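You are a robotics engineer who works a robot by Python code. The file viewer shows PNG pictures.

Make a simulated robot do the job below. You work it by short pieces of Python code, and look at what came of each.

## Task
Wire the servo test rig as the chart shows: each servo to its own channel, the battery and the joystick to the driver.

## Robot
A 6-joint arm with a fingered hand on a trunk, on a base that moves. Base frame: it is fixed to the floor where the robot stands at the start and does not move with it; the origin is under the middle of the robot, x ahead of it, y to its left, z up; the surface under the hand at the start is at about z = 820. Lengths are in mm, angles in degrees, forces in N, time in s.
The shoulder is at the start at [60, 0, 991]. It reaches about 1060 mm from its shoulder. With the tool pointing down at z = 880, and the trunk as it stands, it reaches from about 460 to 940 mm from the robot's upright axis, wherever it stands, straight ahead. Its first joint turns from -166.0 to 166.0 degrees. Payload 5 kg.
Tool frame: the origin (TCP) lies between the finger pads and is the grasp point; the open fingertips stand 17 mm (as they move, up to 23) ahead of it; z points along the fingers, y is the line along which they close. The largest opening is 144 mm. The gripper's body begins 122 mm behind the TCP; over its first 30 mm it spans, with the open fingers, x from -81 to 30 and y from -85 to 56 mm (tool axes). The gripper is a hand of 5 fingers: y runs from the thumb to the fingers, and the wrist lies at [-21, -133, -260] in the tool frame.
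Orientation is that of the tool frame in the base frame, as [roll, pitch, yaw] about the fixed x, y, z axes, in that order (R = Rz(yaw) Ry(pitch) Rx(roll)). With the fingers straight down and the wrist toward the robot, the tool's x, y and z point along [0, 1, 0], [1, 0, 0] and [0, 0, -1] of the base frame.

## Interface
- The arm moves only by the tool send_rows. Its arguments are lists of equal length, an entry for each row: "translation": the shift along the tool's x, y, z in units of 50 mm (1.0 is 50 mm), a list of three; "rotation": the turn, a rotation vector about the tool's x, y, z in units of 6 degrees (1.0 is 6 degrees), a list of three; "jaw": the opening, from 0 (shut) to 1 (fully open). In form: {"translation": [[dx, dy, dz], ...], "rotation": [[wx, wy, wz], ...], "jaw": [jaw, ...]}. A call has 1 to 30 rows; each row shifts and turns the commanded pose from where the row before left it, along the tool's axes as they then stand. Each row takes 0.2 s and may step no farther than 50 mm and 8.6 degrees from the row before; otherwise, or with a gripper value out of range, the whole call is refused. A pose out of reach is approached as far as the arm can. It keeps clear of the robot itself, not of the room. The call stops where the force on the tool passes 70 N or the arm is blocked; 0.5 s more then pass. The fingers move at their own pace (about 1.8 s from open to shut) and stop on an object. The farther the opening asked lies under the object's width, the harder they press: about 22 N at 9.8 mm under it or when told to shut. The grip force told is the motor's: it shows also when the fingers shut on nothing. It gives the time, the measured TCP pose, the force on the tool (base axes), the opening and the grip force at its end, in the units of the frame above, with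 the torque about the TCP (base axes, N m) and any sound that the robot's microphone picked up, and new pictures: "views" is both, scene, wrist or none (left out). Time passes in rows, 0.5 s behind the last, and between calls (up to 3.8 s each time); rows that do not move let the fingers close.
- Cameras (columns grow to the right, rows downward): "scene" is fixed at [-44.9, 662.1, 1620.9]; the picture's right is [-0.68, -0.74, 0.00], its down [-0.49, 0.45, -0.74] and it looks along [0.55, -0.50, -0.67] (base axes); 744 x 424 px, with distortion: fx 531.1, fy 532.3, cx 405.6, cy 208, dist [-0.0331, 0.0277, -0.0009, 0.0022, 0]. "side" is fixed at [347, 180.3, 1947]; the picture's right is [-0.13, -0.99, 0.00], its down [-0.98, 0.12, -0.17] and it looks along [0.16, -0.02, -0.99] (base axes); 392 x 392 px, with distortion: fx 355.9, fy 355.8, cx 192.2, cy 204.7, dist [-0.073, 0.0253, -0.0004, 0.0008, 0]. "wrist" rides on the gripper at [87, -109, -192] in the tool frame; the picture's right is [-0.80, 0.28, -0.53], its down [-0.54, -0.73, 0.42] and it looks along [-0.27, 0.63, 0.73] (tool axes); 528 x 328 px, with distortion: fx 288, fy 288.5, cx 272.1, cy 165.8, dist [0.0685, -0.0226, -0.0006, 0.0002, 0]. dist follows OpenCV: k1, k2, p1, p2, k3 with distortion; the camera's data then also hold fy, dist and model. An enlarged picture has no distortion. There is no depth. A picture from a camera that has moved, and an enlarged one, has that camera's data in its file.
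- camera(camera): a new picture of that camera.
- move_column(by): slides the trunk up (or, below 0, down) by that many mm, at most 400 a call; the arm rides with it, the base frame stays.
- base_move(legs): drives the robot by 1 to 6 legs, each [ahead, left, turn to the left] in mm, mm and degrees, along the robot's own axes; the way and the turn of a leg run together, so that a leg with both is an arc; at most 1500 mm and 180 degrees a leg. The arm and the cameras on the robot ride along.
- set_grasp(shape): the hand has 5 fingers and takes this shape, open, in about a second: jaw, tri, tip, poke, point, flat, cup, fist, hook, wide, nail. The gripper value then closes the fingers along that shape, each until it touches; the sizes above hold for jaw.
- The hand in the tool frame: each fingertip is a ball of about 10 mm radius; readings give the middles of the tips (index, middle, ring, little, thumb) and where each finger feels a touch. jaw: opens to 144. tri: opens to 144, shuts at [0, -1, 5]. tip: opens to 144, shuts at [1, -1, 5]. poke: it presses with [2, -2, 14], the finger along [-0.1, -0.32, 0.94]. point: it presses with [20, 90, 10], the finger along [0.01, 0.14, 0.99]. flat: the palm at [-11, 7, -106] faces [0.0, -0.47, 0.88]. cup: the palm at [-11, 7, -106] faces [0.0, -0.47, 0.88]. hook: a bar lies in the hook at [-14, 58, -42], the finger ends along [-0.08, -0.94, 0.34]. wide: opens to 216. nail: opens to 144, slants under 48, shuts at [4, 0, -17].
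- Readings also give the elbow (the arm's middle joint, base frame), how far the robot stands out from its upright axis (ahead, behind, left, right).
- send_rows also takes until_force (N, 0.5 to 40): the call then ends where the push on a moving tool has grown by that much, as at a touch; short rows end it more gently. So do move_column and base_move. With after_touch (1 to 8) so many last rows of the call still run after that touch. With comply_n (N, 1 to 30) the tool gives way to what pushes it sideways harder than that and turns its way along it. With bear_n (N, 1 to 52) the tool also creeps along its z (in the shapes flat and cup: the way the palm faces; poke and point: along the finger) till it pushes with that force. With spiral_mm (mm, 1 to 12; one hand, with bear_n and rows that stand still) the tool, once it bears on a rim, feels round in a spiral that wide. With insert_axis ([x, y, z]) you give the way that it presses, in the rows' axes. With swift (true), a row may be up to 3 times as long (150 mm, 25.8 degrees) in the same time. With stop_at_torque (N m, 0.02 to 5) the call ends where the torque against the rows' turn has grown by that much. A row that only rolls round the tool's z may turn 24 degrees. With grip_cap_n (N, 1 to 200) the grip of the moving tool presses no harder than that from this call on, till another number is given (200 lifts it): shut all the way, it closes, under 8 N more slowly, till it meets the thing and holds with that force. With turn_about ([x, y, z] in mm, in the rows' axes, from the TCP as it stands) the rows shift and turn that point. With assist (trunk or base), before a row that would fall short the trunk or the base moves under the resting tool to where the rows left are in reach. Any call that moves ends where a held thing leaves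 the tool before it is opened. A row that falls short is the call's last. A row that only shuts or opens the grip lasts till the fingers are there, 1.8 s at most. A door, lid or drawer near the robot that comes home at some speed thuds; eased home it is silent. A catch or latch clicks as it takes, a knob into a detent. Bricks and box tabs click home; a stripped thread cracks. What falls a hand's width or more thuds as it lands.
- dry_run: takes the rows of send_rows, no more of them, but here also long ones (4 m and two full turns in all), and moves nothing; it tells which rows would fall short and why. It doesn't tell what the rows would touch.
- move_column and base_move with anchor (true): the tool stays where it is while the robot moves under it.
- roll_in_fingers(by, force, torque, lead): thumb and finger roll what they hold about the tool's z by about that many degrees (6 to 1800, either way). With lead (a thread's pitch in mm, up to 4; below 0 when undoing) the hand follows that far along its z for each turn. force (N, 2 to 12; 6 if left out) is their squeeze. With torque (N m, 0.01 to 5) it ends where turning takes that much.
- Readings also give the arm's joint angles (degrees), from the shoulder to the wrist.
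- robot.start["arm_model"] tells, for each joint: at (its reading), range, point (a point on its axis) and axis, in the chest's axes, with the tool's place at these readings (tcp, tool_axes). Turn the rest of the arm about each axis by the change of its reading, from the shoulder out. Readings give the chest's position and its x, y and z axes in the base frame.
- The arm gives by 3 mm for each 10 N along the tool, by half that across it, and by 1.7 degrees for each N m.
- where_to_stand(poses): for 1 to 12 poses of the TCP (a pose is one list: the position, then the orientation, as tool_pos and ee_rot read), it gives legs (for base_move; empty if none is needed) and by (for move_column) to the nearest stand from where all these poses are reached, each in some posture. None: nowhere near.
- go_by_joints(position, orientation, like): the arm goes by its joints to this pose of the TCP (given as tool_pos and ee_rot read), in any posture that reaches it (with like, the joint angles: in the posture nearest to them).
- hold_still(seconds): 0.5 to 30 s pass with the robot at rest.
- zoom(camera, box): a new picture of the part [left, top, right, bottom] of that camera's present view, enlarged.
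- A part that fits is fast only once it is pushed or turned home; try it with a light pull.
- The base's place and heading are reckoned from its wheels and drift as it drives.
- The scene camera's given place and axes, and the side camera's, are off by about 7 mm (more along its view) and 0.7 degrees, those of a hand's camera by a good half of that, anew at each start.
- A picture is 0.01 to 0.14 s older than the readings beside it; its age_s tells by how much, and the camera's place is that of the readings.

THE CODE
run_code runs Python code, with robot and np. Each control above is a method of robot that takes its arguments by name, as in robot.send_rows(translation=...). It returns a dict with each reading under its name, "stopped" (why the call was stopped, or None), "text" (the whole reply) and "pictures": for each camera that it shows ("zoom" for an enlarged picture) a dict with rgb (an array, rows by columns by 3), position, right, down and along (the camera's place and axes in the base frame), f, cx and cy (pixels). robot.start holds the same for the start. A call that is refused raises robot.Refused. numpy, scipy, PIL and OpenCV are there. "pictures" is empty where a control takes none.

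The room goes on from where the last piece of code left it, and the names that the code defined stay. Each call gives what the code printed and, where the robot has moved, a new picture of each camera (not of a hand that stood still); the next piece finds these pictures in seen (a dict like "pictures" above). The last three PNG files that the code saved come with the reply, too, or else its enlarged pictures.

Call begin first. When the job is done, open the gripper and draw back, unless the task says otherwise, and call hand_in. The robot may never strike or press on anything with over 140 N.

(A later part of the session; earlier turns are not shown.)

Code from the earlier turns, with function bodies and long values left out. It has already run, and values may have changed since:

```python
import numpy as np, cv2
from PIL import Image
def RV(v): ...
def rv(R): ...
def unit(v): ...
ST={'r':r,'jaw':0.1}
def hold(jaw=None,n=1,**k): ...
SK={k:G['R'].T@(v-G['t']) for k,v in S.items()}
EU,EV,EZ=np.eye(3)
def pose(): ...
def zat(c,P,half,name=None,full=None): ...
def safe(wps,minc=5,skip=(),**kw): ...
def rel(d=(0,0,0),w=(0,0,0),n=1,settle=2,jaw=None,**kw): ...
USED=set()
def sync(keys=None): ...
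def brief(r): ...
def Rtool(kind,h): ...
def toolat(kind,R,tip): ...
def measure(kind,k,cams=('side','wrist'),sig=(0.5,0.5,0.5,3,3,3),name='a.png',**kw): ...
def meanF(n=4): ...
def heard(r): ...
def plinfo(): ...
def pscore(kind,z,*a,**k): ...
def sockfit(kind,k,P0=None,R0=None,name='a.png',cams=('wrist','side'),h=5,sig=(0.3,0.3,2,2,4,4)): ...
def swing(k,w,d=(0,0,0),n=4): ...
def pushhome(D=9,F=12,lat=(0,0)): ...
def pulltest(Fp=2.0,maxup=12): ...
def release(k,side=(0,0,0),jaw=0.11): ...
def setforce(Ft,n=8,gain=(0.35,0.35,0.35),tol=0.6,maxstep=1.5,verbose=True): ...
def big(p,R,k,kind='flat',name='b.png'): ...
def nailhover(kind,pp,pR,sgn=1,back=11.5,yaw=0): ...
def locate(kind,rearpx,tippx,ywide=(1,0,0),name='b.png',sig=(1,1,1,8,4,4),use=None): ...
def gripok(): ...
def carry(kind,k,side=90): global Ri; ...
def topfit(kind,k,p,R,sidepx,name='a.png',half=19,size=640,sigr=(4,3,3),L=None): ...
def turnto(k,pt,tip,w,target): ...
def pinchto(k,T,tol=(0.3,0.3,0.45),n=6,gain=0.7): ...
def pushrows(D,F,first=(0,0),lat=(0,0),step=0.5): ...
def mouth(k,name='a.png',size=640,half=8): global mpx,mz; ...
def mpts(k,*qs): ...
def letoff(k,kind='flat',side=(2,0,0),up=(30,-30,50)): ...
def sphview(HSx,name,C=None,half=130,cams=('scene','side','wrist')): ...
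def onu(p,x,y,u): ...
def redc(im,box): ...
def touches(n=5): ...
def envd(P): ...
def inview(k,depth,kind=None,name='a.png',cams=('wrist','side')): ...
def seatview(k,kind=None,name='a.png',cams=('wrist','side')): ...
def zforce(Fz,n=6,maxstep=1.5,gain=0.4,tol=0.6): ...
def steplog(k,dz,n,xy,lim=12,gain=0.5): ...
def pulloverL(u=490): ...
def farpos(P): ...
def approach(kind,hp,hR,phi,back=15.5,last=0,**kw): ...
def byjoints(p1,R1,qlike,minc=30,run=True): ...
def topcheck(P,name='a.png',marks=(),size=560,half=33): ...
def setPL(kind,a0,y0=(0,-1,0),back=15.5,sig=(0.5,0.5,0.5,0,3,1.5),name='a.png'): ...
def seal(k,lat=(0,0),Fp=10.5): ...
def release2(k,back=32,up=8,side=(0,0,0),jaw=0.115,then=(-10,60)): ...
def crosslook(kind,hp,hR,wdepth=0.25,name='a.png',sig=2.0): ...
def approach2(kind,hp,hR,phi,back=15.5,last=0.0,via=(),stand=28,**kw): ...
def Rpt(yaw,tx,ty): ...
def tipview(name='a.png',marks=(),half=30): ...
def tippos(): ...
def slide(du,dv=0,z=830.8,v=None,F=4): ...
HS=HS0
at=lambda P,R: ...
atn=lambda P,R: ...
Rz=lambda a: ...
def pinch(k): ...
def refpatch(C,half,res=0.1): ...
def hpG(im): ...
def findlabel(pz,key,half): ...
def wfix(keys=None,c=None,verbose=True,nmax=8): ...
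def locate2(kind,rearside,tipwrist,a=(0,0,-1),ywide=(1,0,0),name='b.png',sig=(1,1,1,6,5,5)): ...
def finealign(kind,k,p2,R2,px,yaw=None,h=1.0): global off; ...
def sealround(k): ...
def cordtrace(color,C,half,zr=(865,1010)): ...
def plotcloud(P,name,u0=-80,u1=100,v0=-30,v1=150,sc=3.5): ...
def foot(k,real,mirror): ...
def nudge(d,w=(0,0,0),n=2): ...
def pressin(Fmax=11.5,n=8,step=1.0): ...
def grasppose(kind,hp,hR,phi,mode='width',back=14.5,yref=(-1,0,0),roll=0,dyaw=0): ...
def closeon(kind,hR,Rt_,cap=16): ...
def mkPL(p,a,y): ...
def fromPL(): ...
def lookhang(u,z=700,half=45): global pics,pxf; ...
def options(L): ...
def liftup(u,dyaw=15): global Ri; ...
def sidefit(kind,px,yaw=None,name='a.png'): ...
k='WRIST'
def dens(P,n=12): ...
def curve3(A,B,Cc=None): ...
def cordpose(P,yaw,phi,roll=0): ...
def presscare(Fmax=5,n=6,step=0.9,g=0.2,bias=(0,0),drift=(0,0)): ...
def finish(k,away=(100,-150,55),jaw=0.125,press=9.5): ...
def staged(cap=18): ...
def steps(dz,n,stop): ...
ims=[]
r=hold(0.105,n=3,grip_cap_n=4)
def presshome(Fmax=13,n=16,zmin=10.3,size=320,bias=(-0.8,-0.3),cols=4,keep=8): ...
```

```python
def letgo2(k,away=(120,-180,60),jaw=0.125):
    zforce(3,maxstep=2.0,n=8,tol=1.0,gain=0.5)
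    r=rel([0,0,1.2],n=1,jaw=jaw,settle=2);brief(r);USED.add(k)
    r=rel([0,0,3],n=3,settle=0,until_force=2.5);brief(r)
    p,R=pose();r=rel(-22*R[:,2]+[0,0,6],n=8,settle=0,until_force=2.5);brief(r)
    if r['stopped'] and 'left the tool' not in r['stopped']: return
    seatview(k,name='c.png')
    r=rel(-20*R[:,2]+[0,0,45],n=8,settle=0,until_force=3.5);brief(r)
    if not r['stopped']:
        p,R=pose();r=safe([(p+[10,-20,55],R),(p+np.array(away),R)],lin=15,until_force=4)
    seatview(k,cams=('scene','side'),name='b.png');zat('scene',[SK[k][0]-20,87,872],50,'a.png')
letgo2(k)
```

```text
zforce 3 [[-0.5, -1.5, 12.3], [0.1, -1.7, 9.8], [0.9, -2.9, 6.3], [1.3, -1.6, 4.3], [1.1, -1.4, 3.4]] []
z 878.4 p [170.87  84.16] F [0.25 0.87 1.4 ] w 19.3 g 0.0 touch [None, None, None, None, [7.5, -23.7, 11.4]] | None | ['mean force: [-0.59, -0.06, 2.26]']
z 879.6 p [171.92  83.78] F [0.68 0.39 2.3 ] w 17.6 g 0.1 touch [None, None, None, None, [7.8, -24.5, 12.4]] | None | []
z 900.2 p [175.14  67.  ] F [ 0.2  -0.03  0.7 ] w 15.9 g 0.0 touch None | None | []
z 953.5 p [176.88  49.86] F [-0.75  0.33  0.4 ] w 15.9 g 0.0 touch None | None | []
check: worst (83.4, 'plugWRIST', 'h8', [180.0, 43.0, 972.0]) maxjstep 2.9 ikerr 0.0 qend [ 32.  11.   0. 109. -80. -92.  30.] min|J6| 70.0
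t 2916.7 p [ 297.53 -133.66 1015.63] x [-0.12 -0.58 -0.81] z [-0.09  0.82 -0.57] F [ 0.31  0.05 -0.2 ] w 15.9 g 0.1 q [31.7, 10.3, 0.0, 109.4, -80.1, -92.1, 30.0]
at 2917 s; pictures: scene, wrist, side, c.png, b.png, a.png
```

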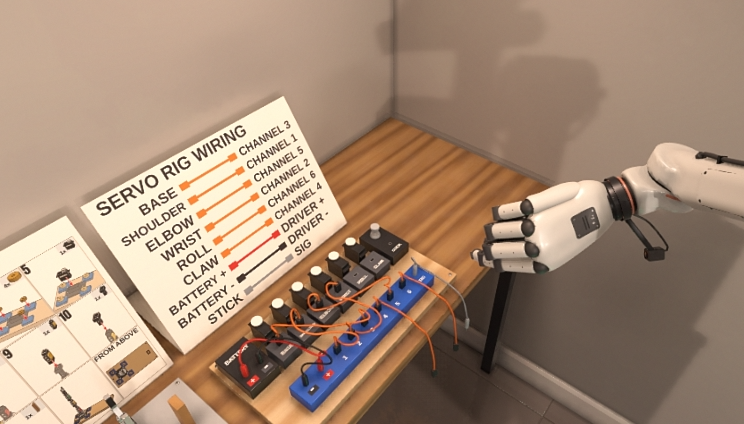

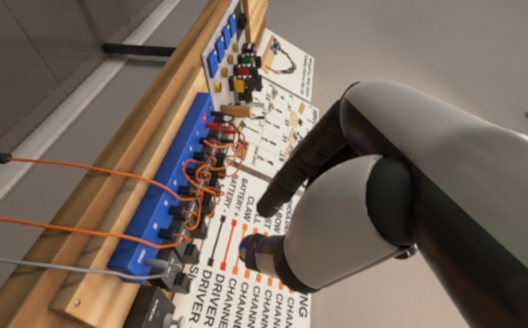

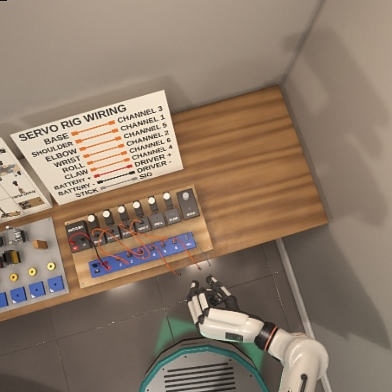

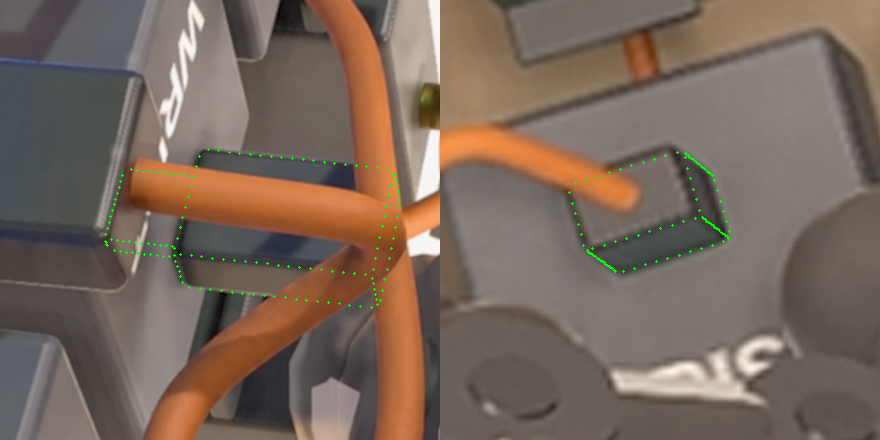

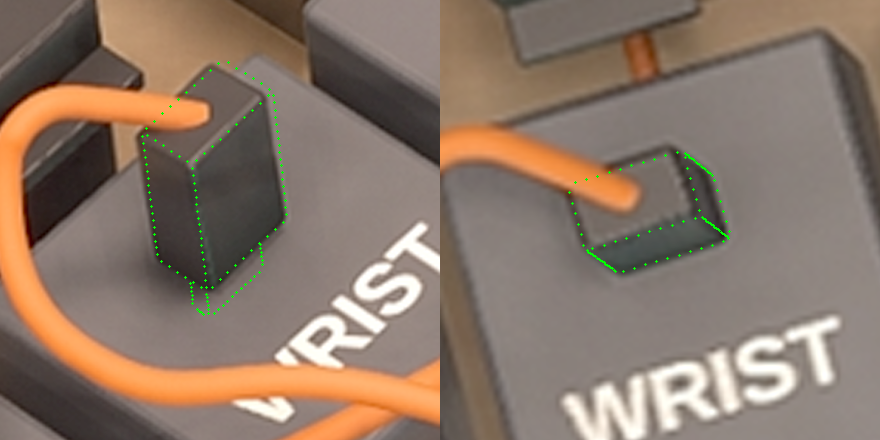

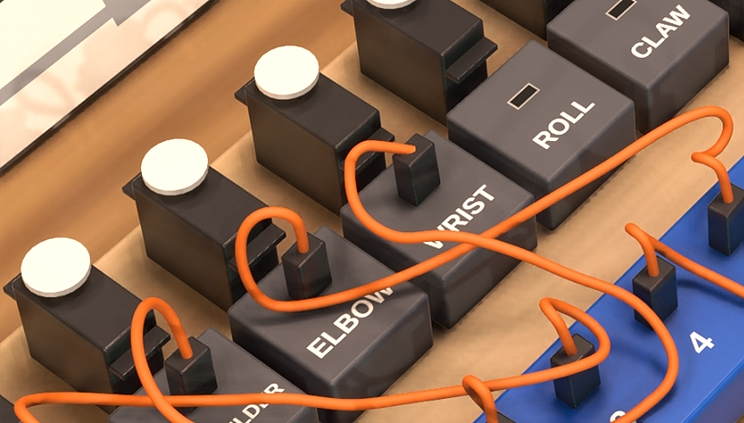

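```python
k='ROLL'; sync(); lookhang(303,z=700)
```

```text
wfix ['LSIG', 'L6', 'L5', 'L4', 'LSTICK', 'L3', 'LCLAW', 'STICK', 'L2', 'CLAW', 'LROLL'] of 11 [ 0.56 -1.22  0.29 -0.03 -0.1   0.07]
true [ 296.48 -131.65 1014.75] minus reading [-1.04  2.01 -0.87] [-0.1  -0.1  -0.09]
check: worst (90.4, 'table', 'h8', [346.0, -185.0, 791.0]) maxjstep 3.5 ikerr 0.0 qend [ 36.  33.   0. 115. -89. -75.  -5.] min|J6| 75.0
t 2921.2 p [ 348.98 -176.29  741.95] x [-0.   -0.67 -0.74] z [-0.    0.74 -0.67] F [ 1.33  0.08 -0.5 ] w 20.7 g 0.0 q [36.4, 34.1, 0.0, 114.4, -88.4, -75.0, -4.7]
at 2921 s; pictures: scene, wrist, side, b.png, a.png
```

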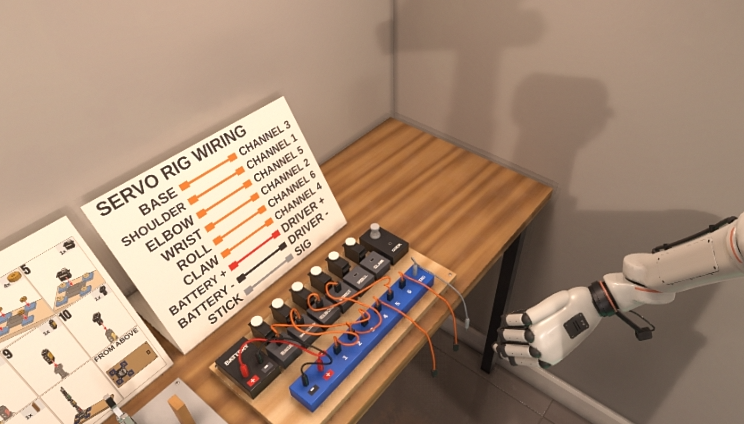

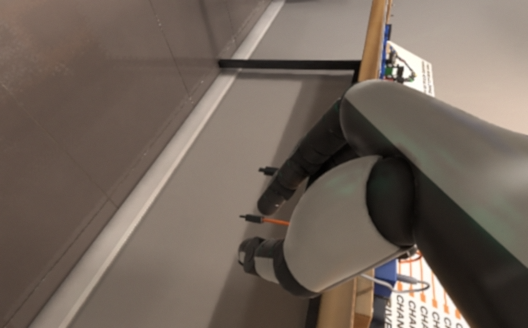

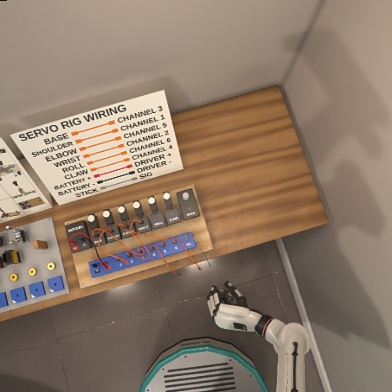

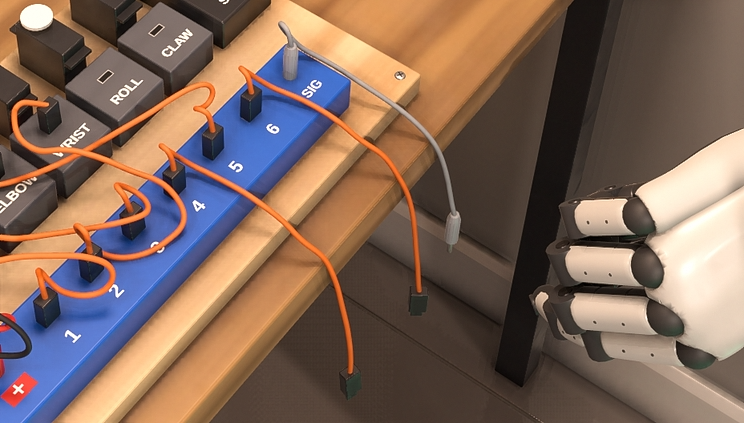

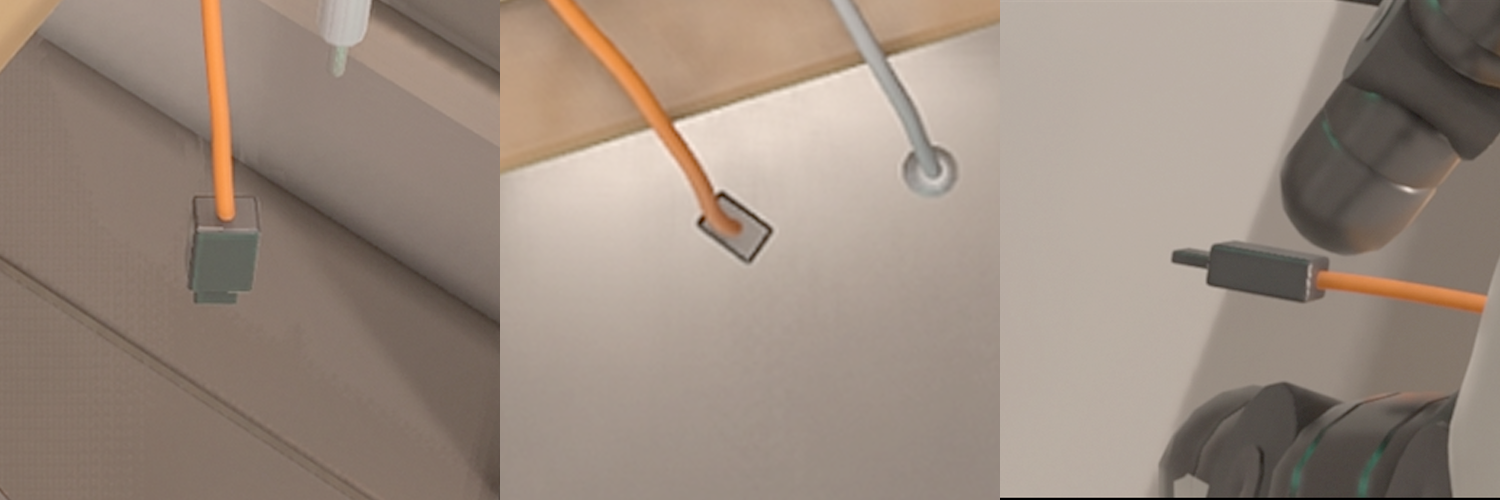

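```python
hp,hR=locate('flat',[(226,212),(735,227)],[(215,300),(1176,257)],ywide=RV([0,0,-53.4])@EU,sig=(1,1,1,8,4,4))
print(hp,hR)
options([(37,6,3),(37,8,5),(37,10,7),(36,9,7),(38,8,7)])
```

```text
(array([ 301.49, -100.09,  709.26]), [0.08, 0.08]) (array([302.08, -99.35, 683.  ]), [1.86, 1.86]) 26.26948341530587
plug [301.48 -99.85 688.93] d [-0.43 -0.28 -1.87] hand off [-1.22 -1.65 -2.95] score 0.4 axis [ 0.01  0.02 -1.  ] wide [ 0.62 -0.79 -0.01]
[301.48 -99.85 688.93] [[ 0.01  0.62 -0.79]
 [ 0.02 -0.79 -0.62]
 [-1.   -0.01 -0.02]]
37 6 3 [(10.8, 'table', 'h26')] y [-0.65  0.75  0.11] [  8.  35.   0. 133.   2. -65. -40.] [array([  5.,  29.,   0., 139.,   5., -64., -41.])]
37 8 5 [(12.5, 'table', 'h21')] y [-0.68  0.72  0.15] [ 10.  36.   0. 132.  -2. -68. -37.] [array([  8.,  30.,   0., 139.,   0., -68., -38.])]
37 10 7 [(13.5, 'table', 'h21')] y [-0.7   0.69  0.18] [ 13.  37.   0. 132.  -6. -70. -34.] [array([ 11.,  31.,   0., 139.,  -4., -71., -35.])]
36 9 7 [(14.1, 'table', 'h21')] y [-0.7   0.69  0.16] [ 12.  37.   0. 132.  -5. -71. -36.] [array([ 10.,  31.,   0., 140.,  -2., -71., -36.])]
38 8 7 [(12.5, 'table', 'h21')] y [-0.7   0.7   0.15] [ 12.  36.   0. 132.  -8. -66. -35.] [array([ 10.,  29.,   0., 139.,  -6., -66., -36.])]
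at 2921 s; pictures: b.png
```

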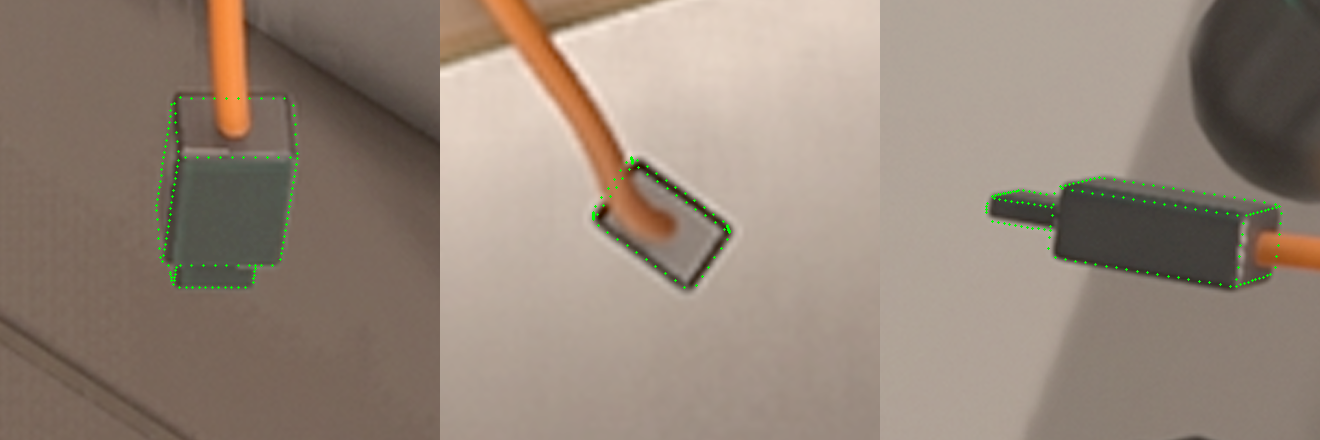

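```python
phi,roll,dyaw=39,6,3
pg,Rg_=grasppose('flat',hp,hR,phi,back=15.5,roll=roll,dyaw=dyaw);P=pg+HS[:,:3]@Rg_.T
for nm,xy,zr in (('cord4',(222,-98),(685,815)),('grey',(335,-100),(710,815))):
    d=np.sqrt((P[:,0]-xy[0])**2+(P[:,1]-xy[1])**2+(P[:,2]-np.clip(P[:,2],*zr))**2)-HS[:,3];print(nm,d.min().round(1),d.argmin())
p,R=pose()
via=[(np.array([300,-175,745.]),RV(rv(Rg_@R.T)*0.6)@R)]
pt,Rt_=approach2('flat',hp,hR,phi,stand=20,roll=roll,dyaw=dyaw,via=via)
```

```text
cord4 1.7 5
grey 14.6 8
grasp clearance [(8.8, 'table', 'h26'), (40.9, 'board', 'h26')]
check: worst (9.9, 'table', 'h21', [288.0, -113.0, 720.0]) maxjstep 11.6 ikerr 0.0 qend [  8.  31.   0. 135.  -0. -61. -39.] min|J6| 61.0
t 2924.0 p [ 286.69 -111.91  721.85] x [-0.52 -0.34 -0.79] z [ 0.55  0.58 -0.61] F [ 0.44 -0.99  0.  ] w 20.8 g 0.0 q [7.8, 31.1, 0.0, 135.4, -0.3, -61.5, -39.0] 
plug [300.99 -95.62 689.2 ] d [-0.49  4.23  0.27] hand off [0. 0. 0.] score 0.42 axis [ 0.    0.01 -1.  ] wide [ 0.61 -0.79 -0.01]
   to go [ 0.93 -0.3   7.68]
plug [301.39 -95.89 690.41] d [-0.09  3.96  1.48] hand off [0. 0. 0.] score 0.4 axis [ 0.    0.01 -1.  ] wide [ 0.62 -0.79 -0.01]
   to go [-0.32 -0.48 13.27]
plug [300.88 -96.35 690.66] d [-0.6   3.5   1.73] hand off [0. 0. 0.] score 0.48 axis [ 0.    0.01 -1.  ] wide [ 0.61 -0.79 -0.01]
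   to go [-0.57  0.45 -0.4 ]
plug [300.86 -96.4  690.67] d [-0.61  3.45  1.74] hand off [0. 0. 0.] score 0.48 axis [ 0.    0.01 -1.  ] wide [ 0.61 -0.79 -0.01]
== residual [-0.56  0.44 -0.41] [ 0.02 -0.01 -0.02]
target in tool (reading) [ 1.29 -1.86  6.58]
at 2926 s; pictures: scene, wrist, side, c.png, a.png
```

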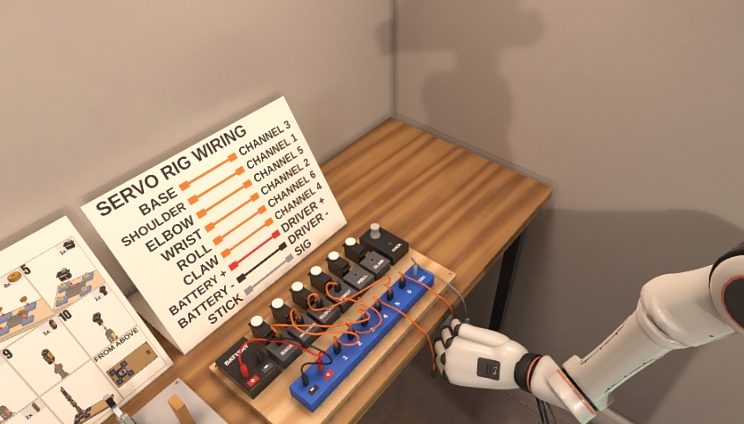

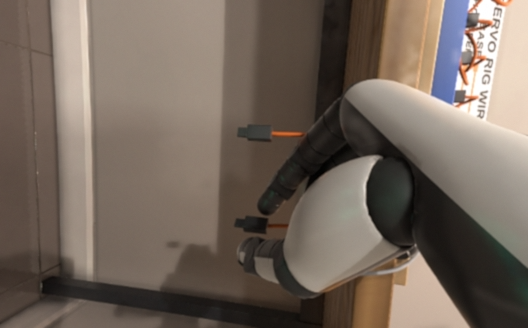

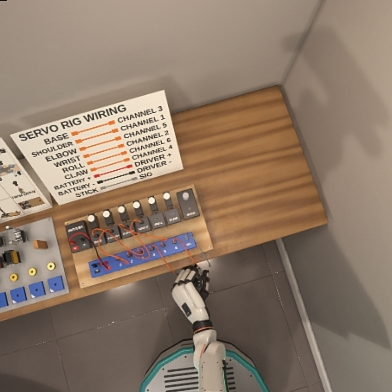

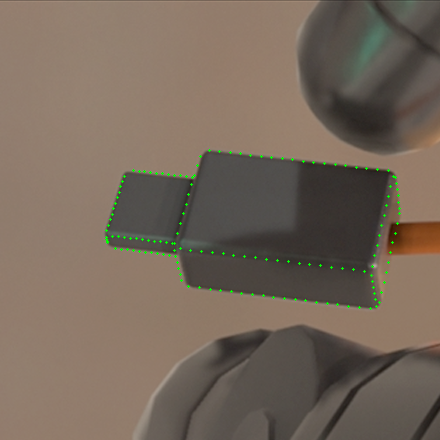

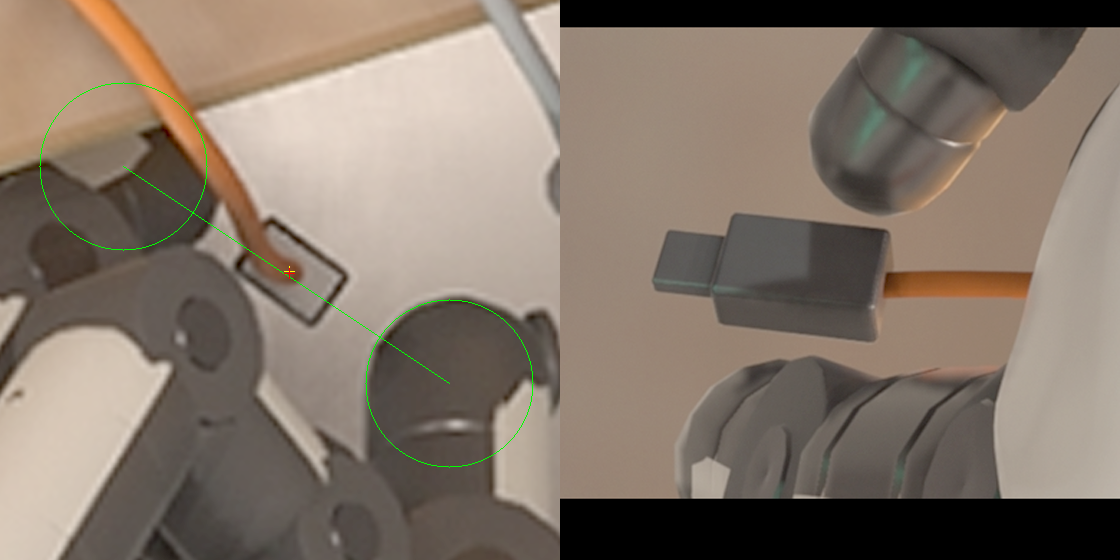

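```python
rel([0.35,0.4,0.9],n=2)
pt,Rt_=crosslook('flat',hp,hR,name='c.png');e=Rt_.T@(pg+Rg_@np.array([0,-1.2,0])-pt);print(e,Rt_@e);topcheck(hp-15.5*hR[:,0],marks=[hp-20*hR[:,0]],name='b.png')
h_=unit(np.r_[Rg_[:2,2],0]);d=Rt_@e;print('ahead',d@h_,'up',d[2])
if -1.5<d@h_<0.3 and -1.0<d[2]<0.9:
    a0=Rt_.T@hR[:,0];a0[1]=-0.11
    staged();setPL('flat',a0)
```

```text
plug [301.48 -96.97 690.29] d [0.   2.89 1.36] hand off [0. 0. 0.] score 0.48 axis [ 0.    0.01 -1.  ] wide [ 0.61 -0.79 -0.01]
[ 0.85 -0.44  0.94] [ 0.36 -0.07 -1.29]
target in tool (reading) [ 2.14 -1.7   6.82]
ahead 0.20035261094328302 up -1.2891168491037204
at 2927 s; pictures: scene, wrist, side, c.png, b.png
```

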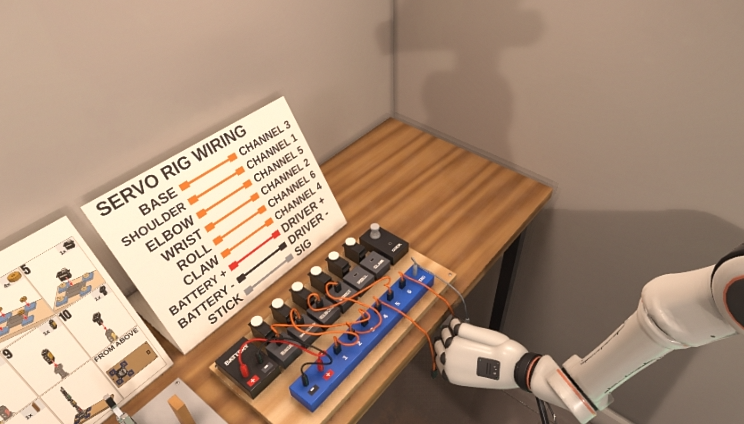

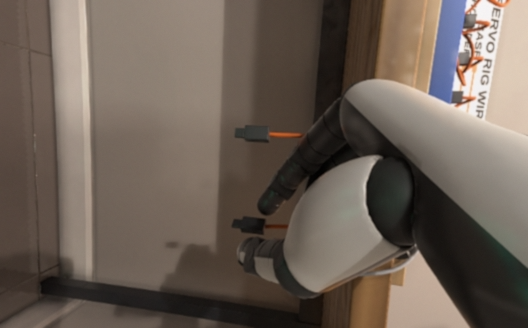

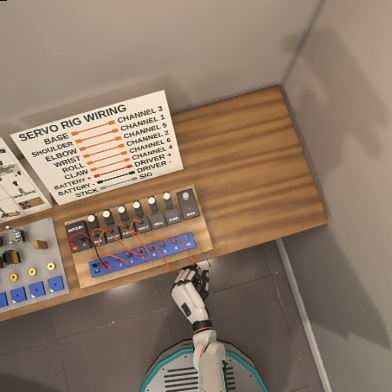

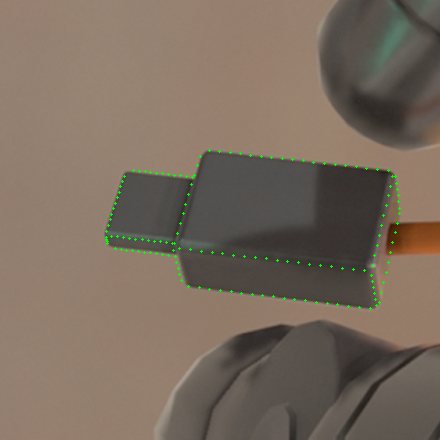

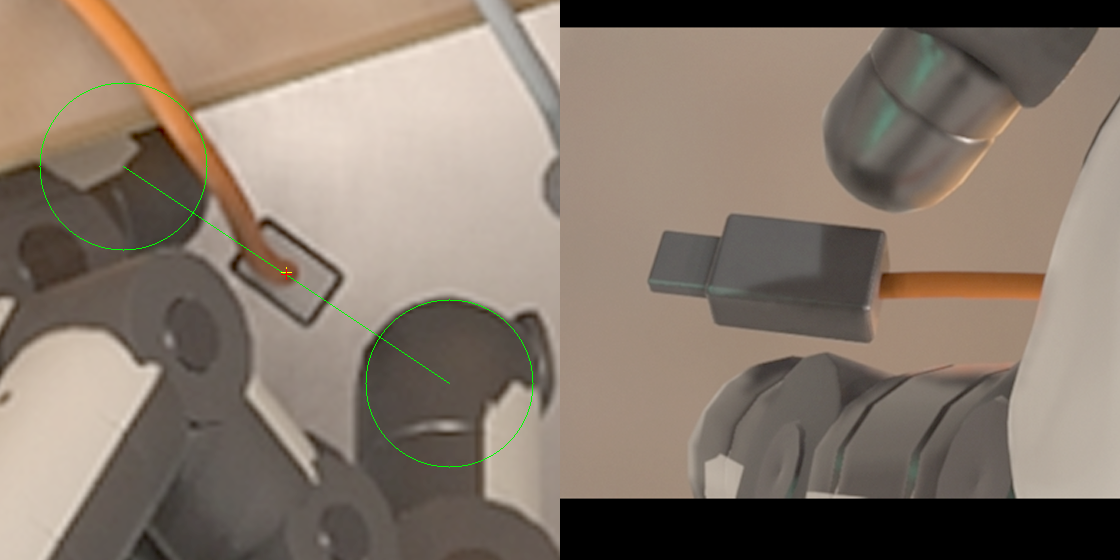

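```python
def trim(kind,pg,Rg_,ahead=0.6,up=0.1,n=7,tol=(0.5,0.55,0.9)):
    h_=unit(np.r_[Rg_[:2,2],0]);s_=np.cross(h_,EZ);T=pg+Rg_@np.array([0,-1.2,0])+ahead*h_+up*EZ
    for i in range(n):
        pt,Rt_=crosslook(kind,hp,hR,name='c.png');d=T-pt;ee=np.array([d@h_,d[2],d@s_]);print('   trim',ee)
        if (abs(ee)<np.array(tol)).all(): return pt,Rt_,True
        rel(0.7*d,n=2)
    return pt,Rt_,False
pt,Rt_,ok=trim('flat',pg,Rg_);topcheck(hp-15.5*hR[:,0],marks=[hp-20*hR[:,0]],name='b.png')
if ok:
    a0=Rt_.T@hR[:,0];a0[1]=-0.11
    staged();setPL('flat',a0)
```

```text
plug [301.59 -96.63 690.19] d [0.11 3.22 1.26] hand off [0. 0. 0.] score 0.48 axis [ 0.    0.01 -1.  ] wide [ 0.61 -0.79 -0.01]
   trim [ 0.87 -1.22  0.27]
plug [300.92 -95.99 689.48] d [-0.56  3.86  0.55] hand off [0. 0. 0.] score 0.48 axis [ 0.    0.01 -1.  ] wide [ 0.61 -0.79 -0.01]
   trim [ 0.48  0.09 -1.08]
plug [300.36 -95.62 689.41] d [-1.11  4.23  0.48] hand off [0. 0. 0.] score 0.47 axis [ 0.    0.01 -1.  ] wide [ 0.61 -0.79 -0.01]
   trim [-0.46  0.09 -0.2 ]
target in tool (reading) [ 1.5  -2.3   4.41]
z 708.6 p [ 298.17 -100.59] F [-0.02 -0.71 -0.2 ] w 14.2 g 4.3 touch [[1.1, 6.9, 4.2], None, None, None, [1.3, -4.7, 4.7]] | None | ['mean force: [0.08, -0.02, -0.01]']
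z 708.6 p [ 298.17 -100.59] F [-0.13 -0.18 -0.1 ] w 13.1 g 10.1 touch [[0.8, 7.1, 4.0], None, None, None, [0.4, -4.9, 3.9]] | None | ['mean force: [-0.02, 0.19, 0.04]']
z 708.5 p [ 298.17 -100.59] F [ 1.22  0.6  -1.1 ] w 12.6 g 18.2 touch [[0.9, 6.8, 4.4], None, None, None, [1.1, -5.4, 4.0]] | None | ['mean force: [0.14, 0.17, 0.18]']
touch idx [1.55 6.75 4.05] thumb [ 0.85 -4.8   3.85] centres [ 1.  14.1  5.1] [  0.1 -13.8   3.1] mid [1.2  0.98 3.95]
plug [300.14 -96.89 691.04] d [ 0.27 -0.12  0.56] hand off [0. 0. 0.] score 0.4 axis [ 0.01 -0.03 -1.  ] wide [ 0.66 -0.75  0.03]
in tool [12.61 -1.51 13.55] axis [ 0.78 -0.14  0.6 ] phi 37.5 wide [-0.11 -0.99 -0.09] pinch in plug [-14.69   1.81   0.03]
at 2932 s; pictures: scene, wrist, side, c.png, b.png, a.png
```

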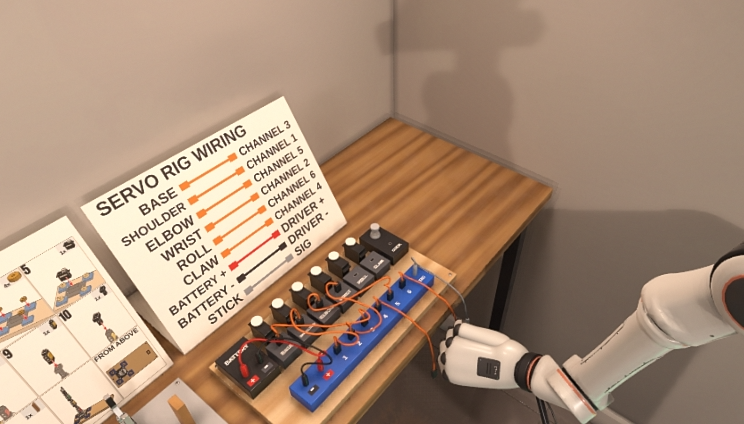

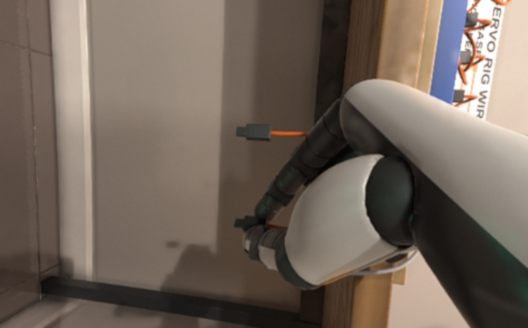

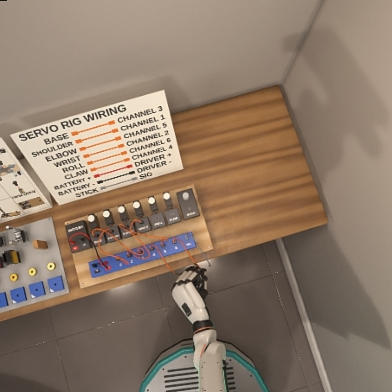

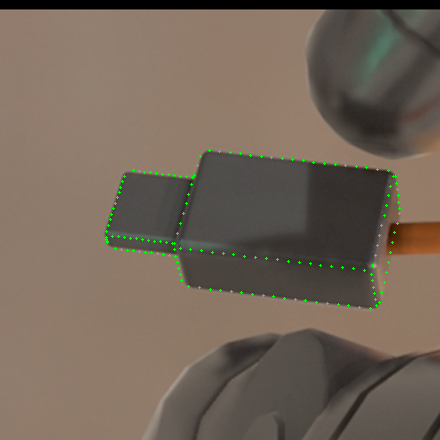

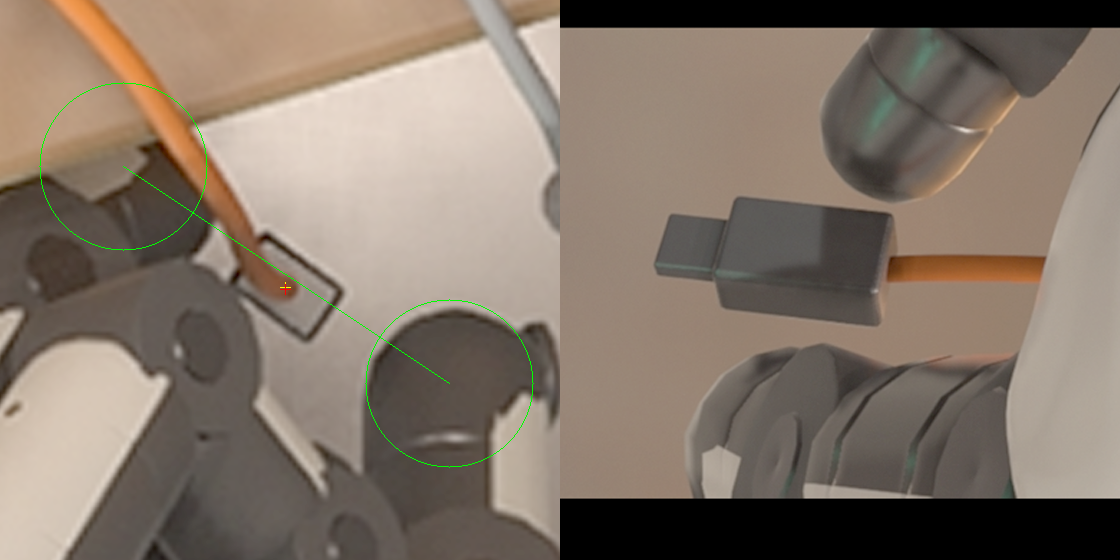

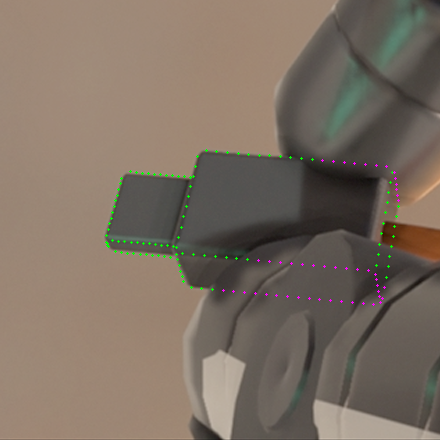

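```python
liftup(290)
```

```text
[2.43 8.2  0.02]
check: worst (19.8, 'table', 'h21', [296.0, -123.0, 718.0]) maxjstep 11.2 ikerr 0.0 qend [ 31.  10.   0. 110. -82. -91.  31.] min|J6| 62.0
t 2940.3 p [ 289.77 -133.54 1001.05] x [-0.12 -0.61 -0.79] z [-0.08  0.79 -0.6 ] F [-0.54  1.01 -0.3 ] w 12.7 g 18.1 q [30.6, 9.8, 0.0, 110.5, -82.5, -89.5, 30.4] 
True
touch idx [1.  7.  4.1] thumb [ 1.43 -4.97  4.27] centres [ 1.  14.1  5.1] [  0.1 -13.8   3.1] mid [1.22 1.02 4.18]
plug [ 287.42 -127.49  982.91] d [-0.73  0.67  0.43] hand off [0. 0. 0.] score 0.41 axis [ 0.01 -0.   -1.  ] wide [1.   0.02 0.01]
in tool [12.7  -1.02 13.77] axis [ 0.78 -0.15  0.6 ] phi 37.5 wide [-0.14 -0.99 -0.07] pinch in plug [-14.81   2.39   0.25]
target in tool (reading) [ 0.9 -1.2  4.5]
at 2941 s; pictures: scene, wrist, side, a.png, b.png, c.png
```

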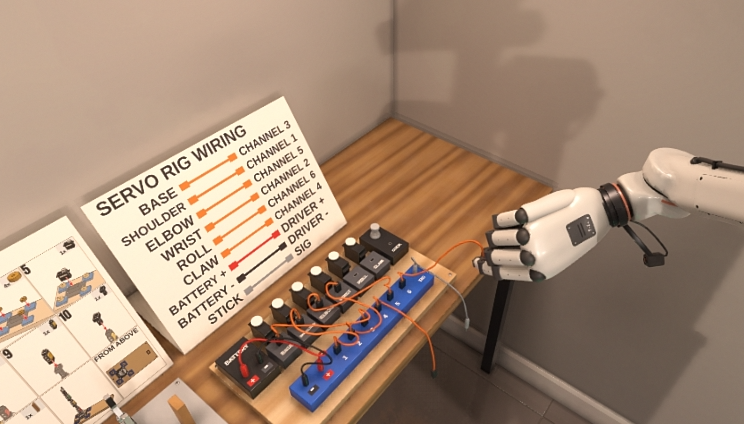

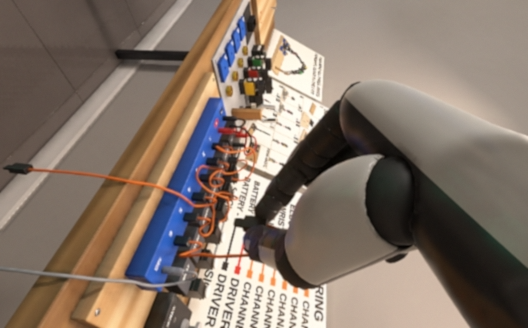

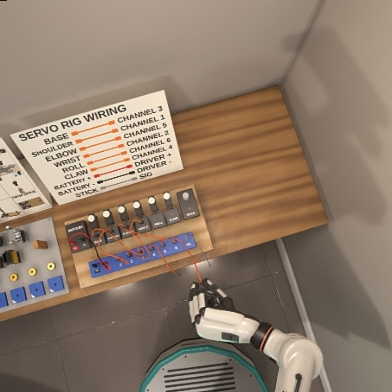

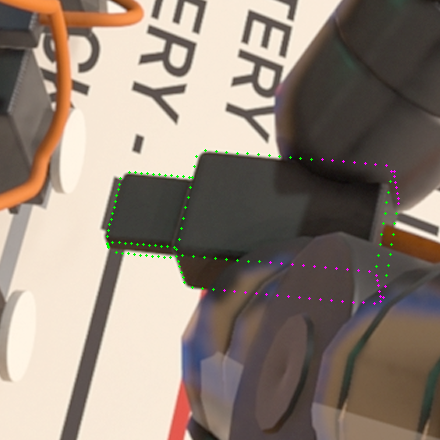

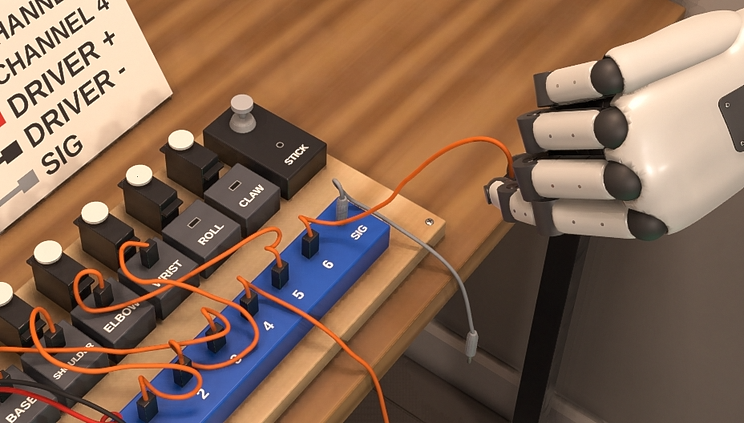

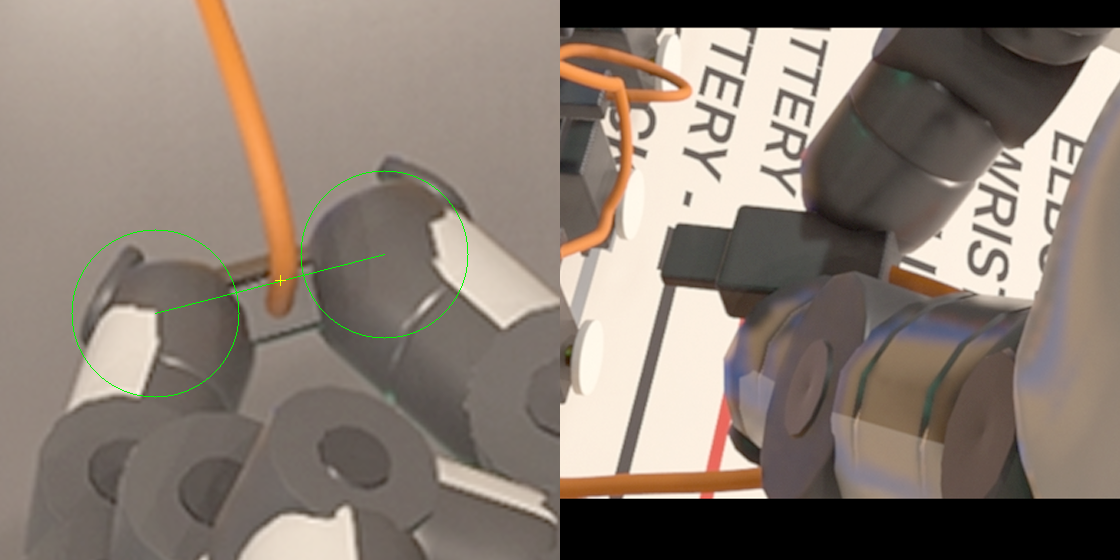

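```python
sidefit('flat',(277,305),yaw=-0.7,name='c.png')
Ri=Rtool('flat',[0,1,0]); hov=toolat('flat',Ri,SK[k]+[0,0,22]);print(Ri,hov, rv(Ri@pose()[1].T))
r=safe([(np.array([318,-75,1020.]),Ri),(np.array([325,5,1025.]),Ri),(np.array([295,80,1005.]),Ri),(np.array([245,90,965.]),Ri)],lin=8,ang=3)
print(gripok());touches(3)
zat('scene',[240,40,900],130,'a.png');zat('side',[240,30,900],130,'b.png')
```

```text
wfix ['LSIG', 'L6', 'L5', 'L4', 'L3', 'LCLAW', 'L2', 'CLAW', 'LROLL', 'L1'] of 11 [ 2.01 -4.57  0.55 -0.15 -0.07  0.1 ]
true [ 290.6  -135.55 1001.22] minus reading [ 0.85 -1.91  0.47] [-0.16 -0.17  0.1 ]
top shift [ 0.41 -0.68  0.11] [0.03, 0.03]
plug [ 289.41 -132.89  982.91] d [-0.    0.    0.02] hand off [0. 0. 0.] score 0.41 axis [ 0.01  0.   -1.  ] wide [ 1.   -0.01  0.01]
in tool [12.86 -1.3  13.3 ] axis [ 0.78 -0.15  0.61] phi 38.0 wide [-0.11 -0.99 -0.09] pinch in plug [-14.69   2.07  -0.44]
[[-0.11 -0.99 -0.09]
 [-0.62 -0.    0.79]
 [-0.78  0.15 -0.61]] [219.91  84.69 910.54] [-0.43  0.36  0.73]
check: worst (73.2, 'servos', 'h8', [245.0, 90.0, 965.0]) maxjstep 5.2 ikerr 0.0 qend [ 15.  38.   0.  74. -85. -76.  38.] min|J6| 76.0
t 2950.2 p [245.03  87.33 964.65] x [-0.11 -0.62 -0.78] z [-0.09  0.79 -0.61] F [ 0.34 -0.97  0.3 ] w 12.4 g 17.9 q [14.7, 37.8, 0.0, 75.2, -84.6, -76.1, 37.7] 
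True
touch idx [0.9  6.77 3.87] thumb [ 1.   -4.73  4.4 ] centres [ 1.  14.1  5.1] [  0.1 -13.8   3.1] mid [0.95 1.02 4.13]
at 2951 s; pictures: scene, wrist, side, c.png, a.png, b.png
```

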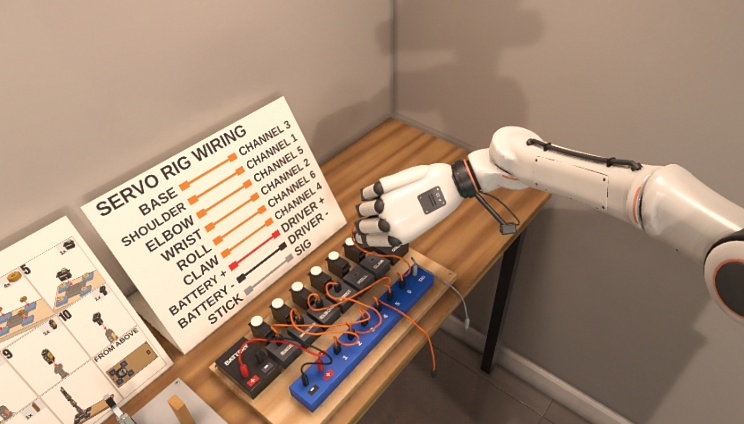

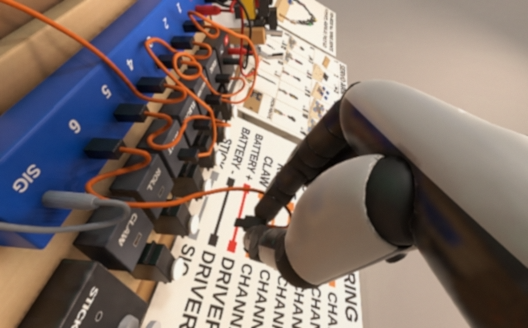

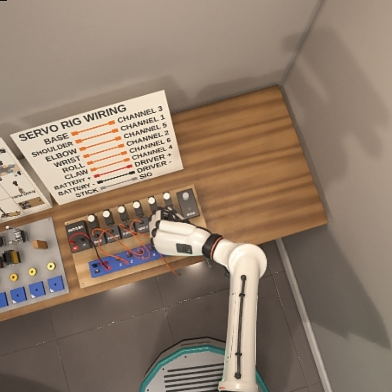

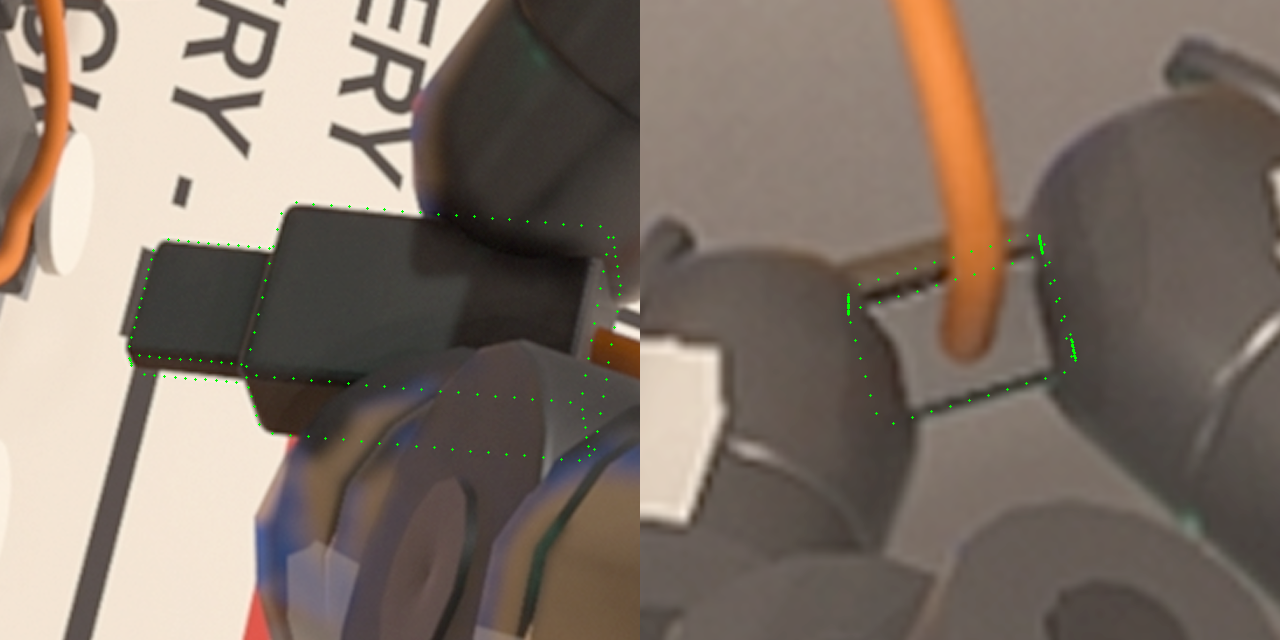

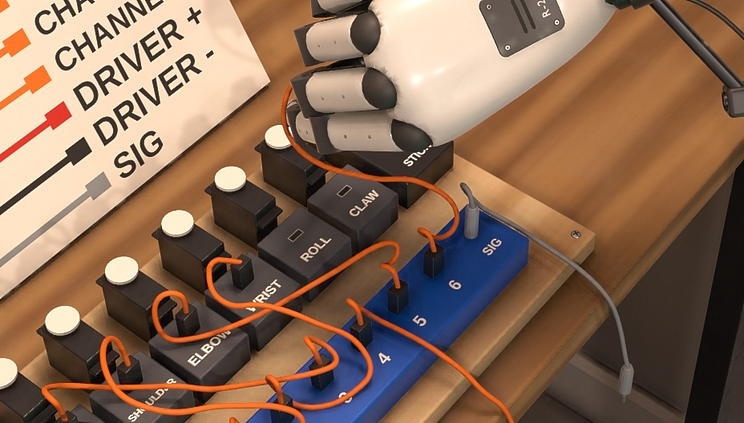

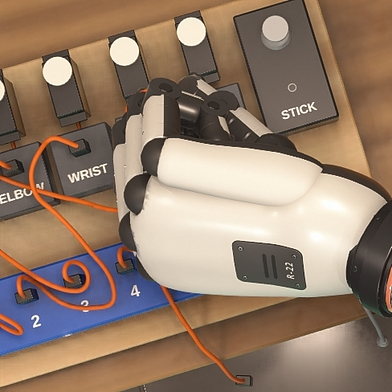

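```python
r=safe([(hov+[6,2,16],Ri),(hov,Ri)],lin=6,ang=3,until_force=3)
p2,R2,pt,e=measure('flat',k,cams=('wrist',),sig=(0.3,0.3,0.3,2,2,2))
zat('scene',[240,50,890],100,'b.png');zat('wrist',SK[k]+[0,0,15],55,'c.png')
```

```text
check: worst (26.8, 'servos', 'h8', [220.0, 85.0, 911.0]) maxjstep 3.1 ikerr 0.0 qend [ 13.  39.   0.  81. -82. -72.  29.] min|J6| 72.0
t 2953.9 p [218.42  85.41 911.35] x [-0.11 -0.61 -0.78] z [-0.09  0.79 -0.61] F [-0.23 -0.16 -0.9 ] w 12.4 g 17.8 q [12.7, 39.2, 0.0, 80.9, -81.8, -71.8, 28.9] 
wfix ['LSIG', 'L6', 'L5', 'L4', 'LCLAW', 'L3', 'CLAW', 'LROLL', 'ROLL', 'L2', 'LWRIST'] of 11 [ 1.83 -4.39  0.32 -0.08 -0.04  0.14]
true [218.87  83.55 910.51] minus reading [ 0.45 -1.86 -0.84] [-0.18 -0.09  0.12]
plug [217.35  86.36 892.16] d [-0.15  0.29 -0.04] hand off [-0.01 -0.01  0.03] score 0.43 axis [-0.03 -0.01 -1.  ] wide [ 1.   -0.01 -0.03]
in tool [12.75 -1.17 13.59] axis [ 0.79 -0.11  0.61] phi 37.8 wide [-0.08 -0.99 -0.08] w 12.4 g 17.8
== tip [-1.4  -0.93 21.93] skew [ 0.33 -1.71  0.38]
at 2954 s; pictures: scene, wrist, side, a.png, b.png, c.png
```

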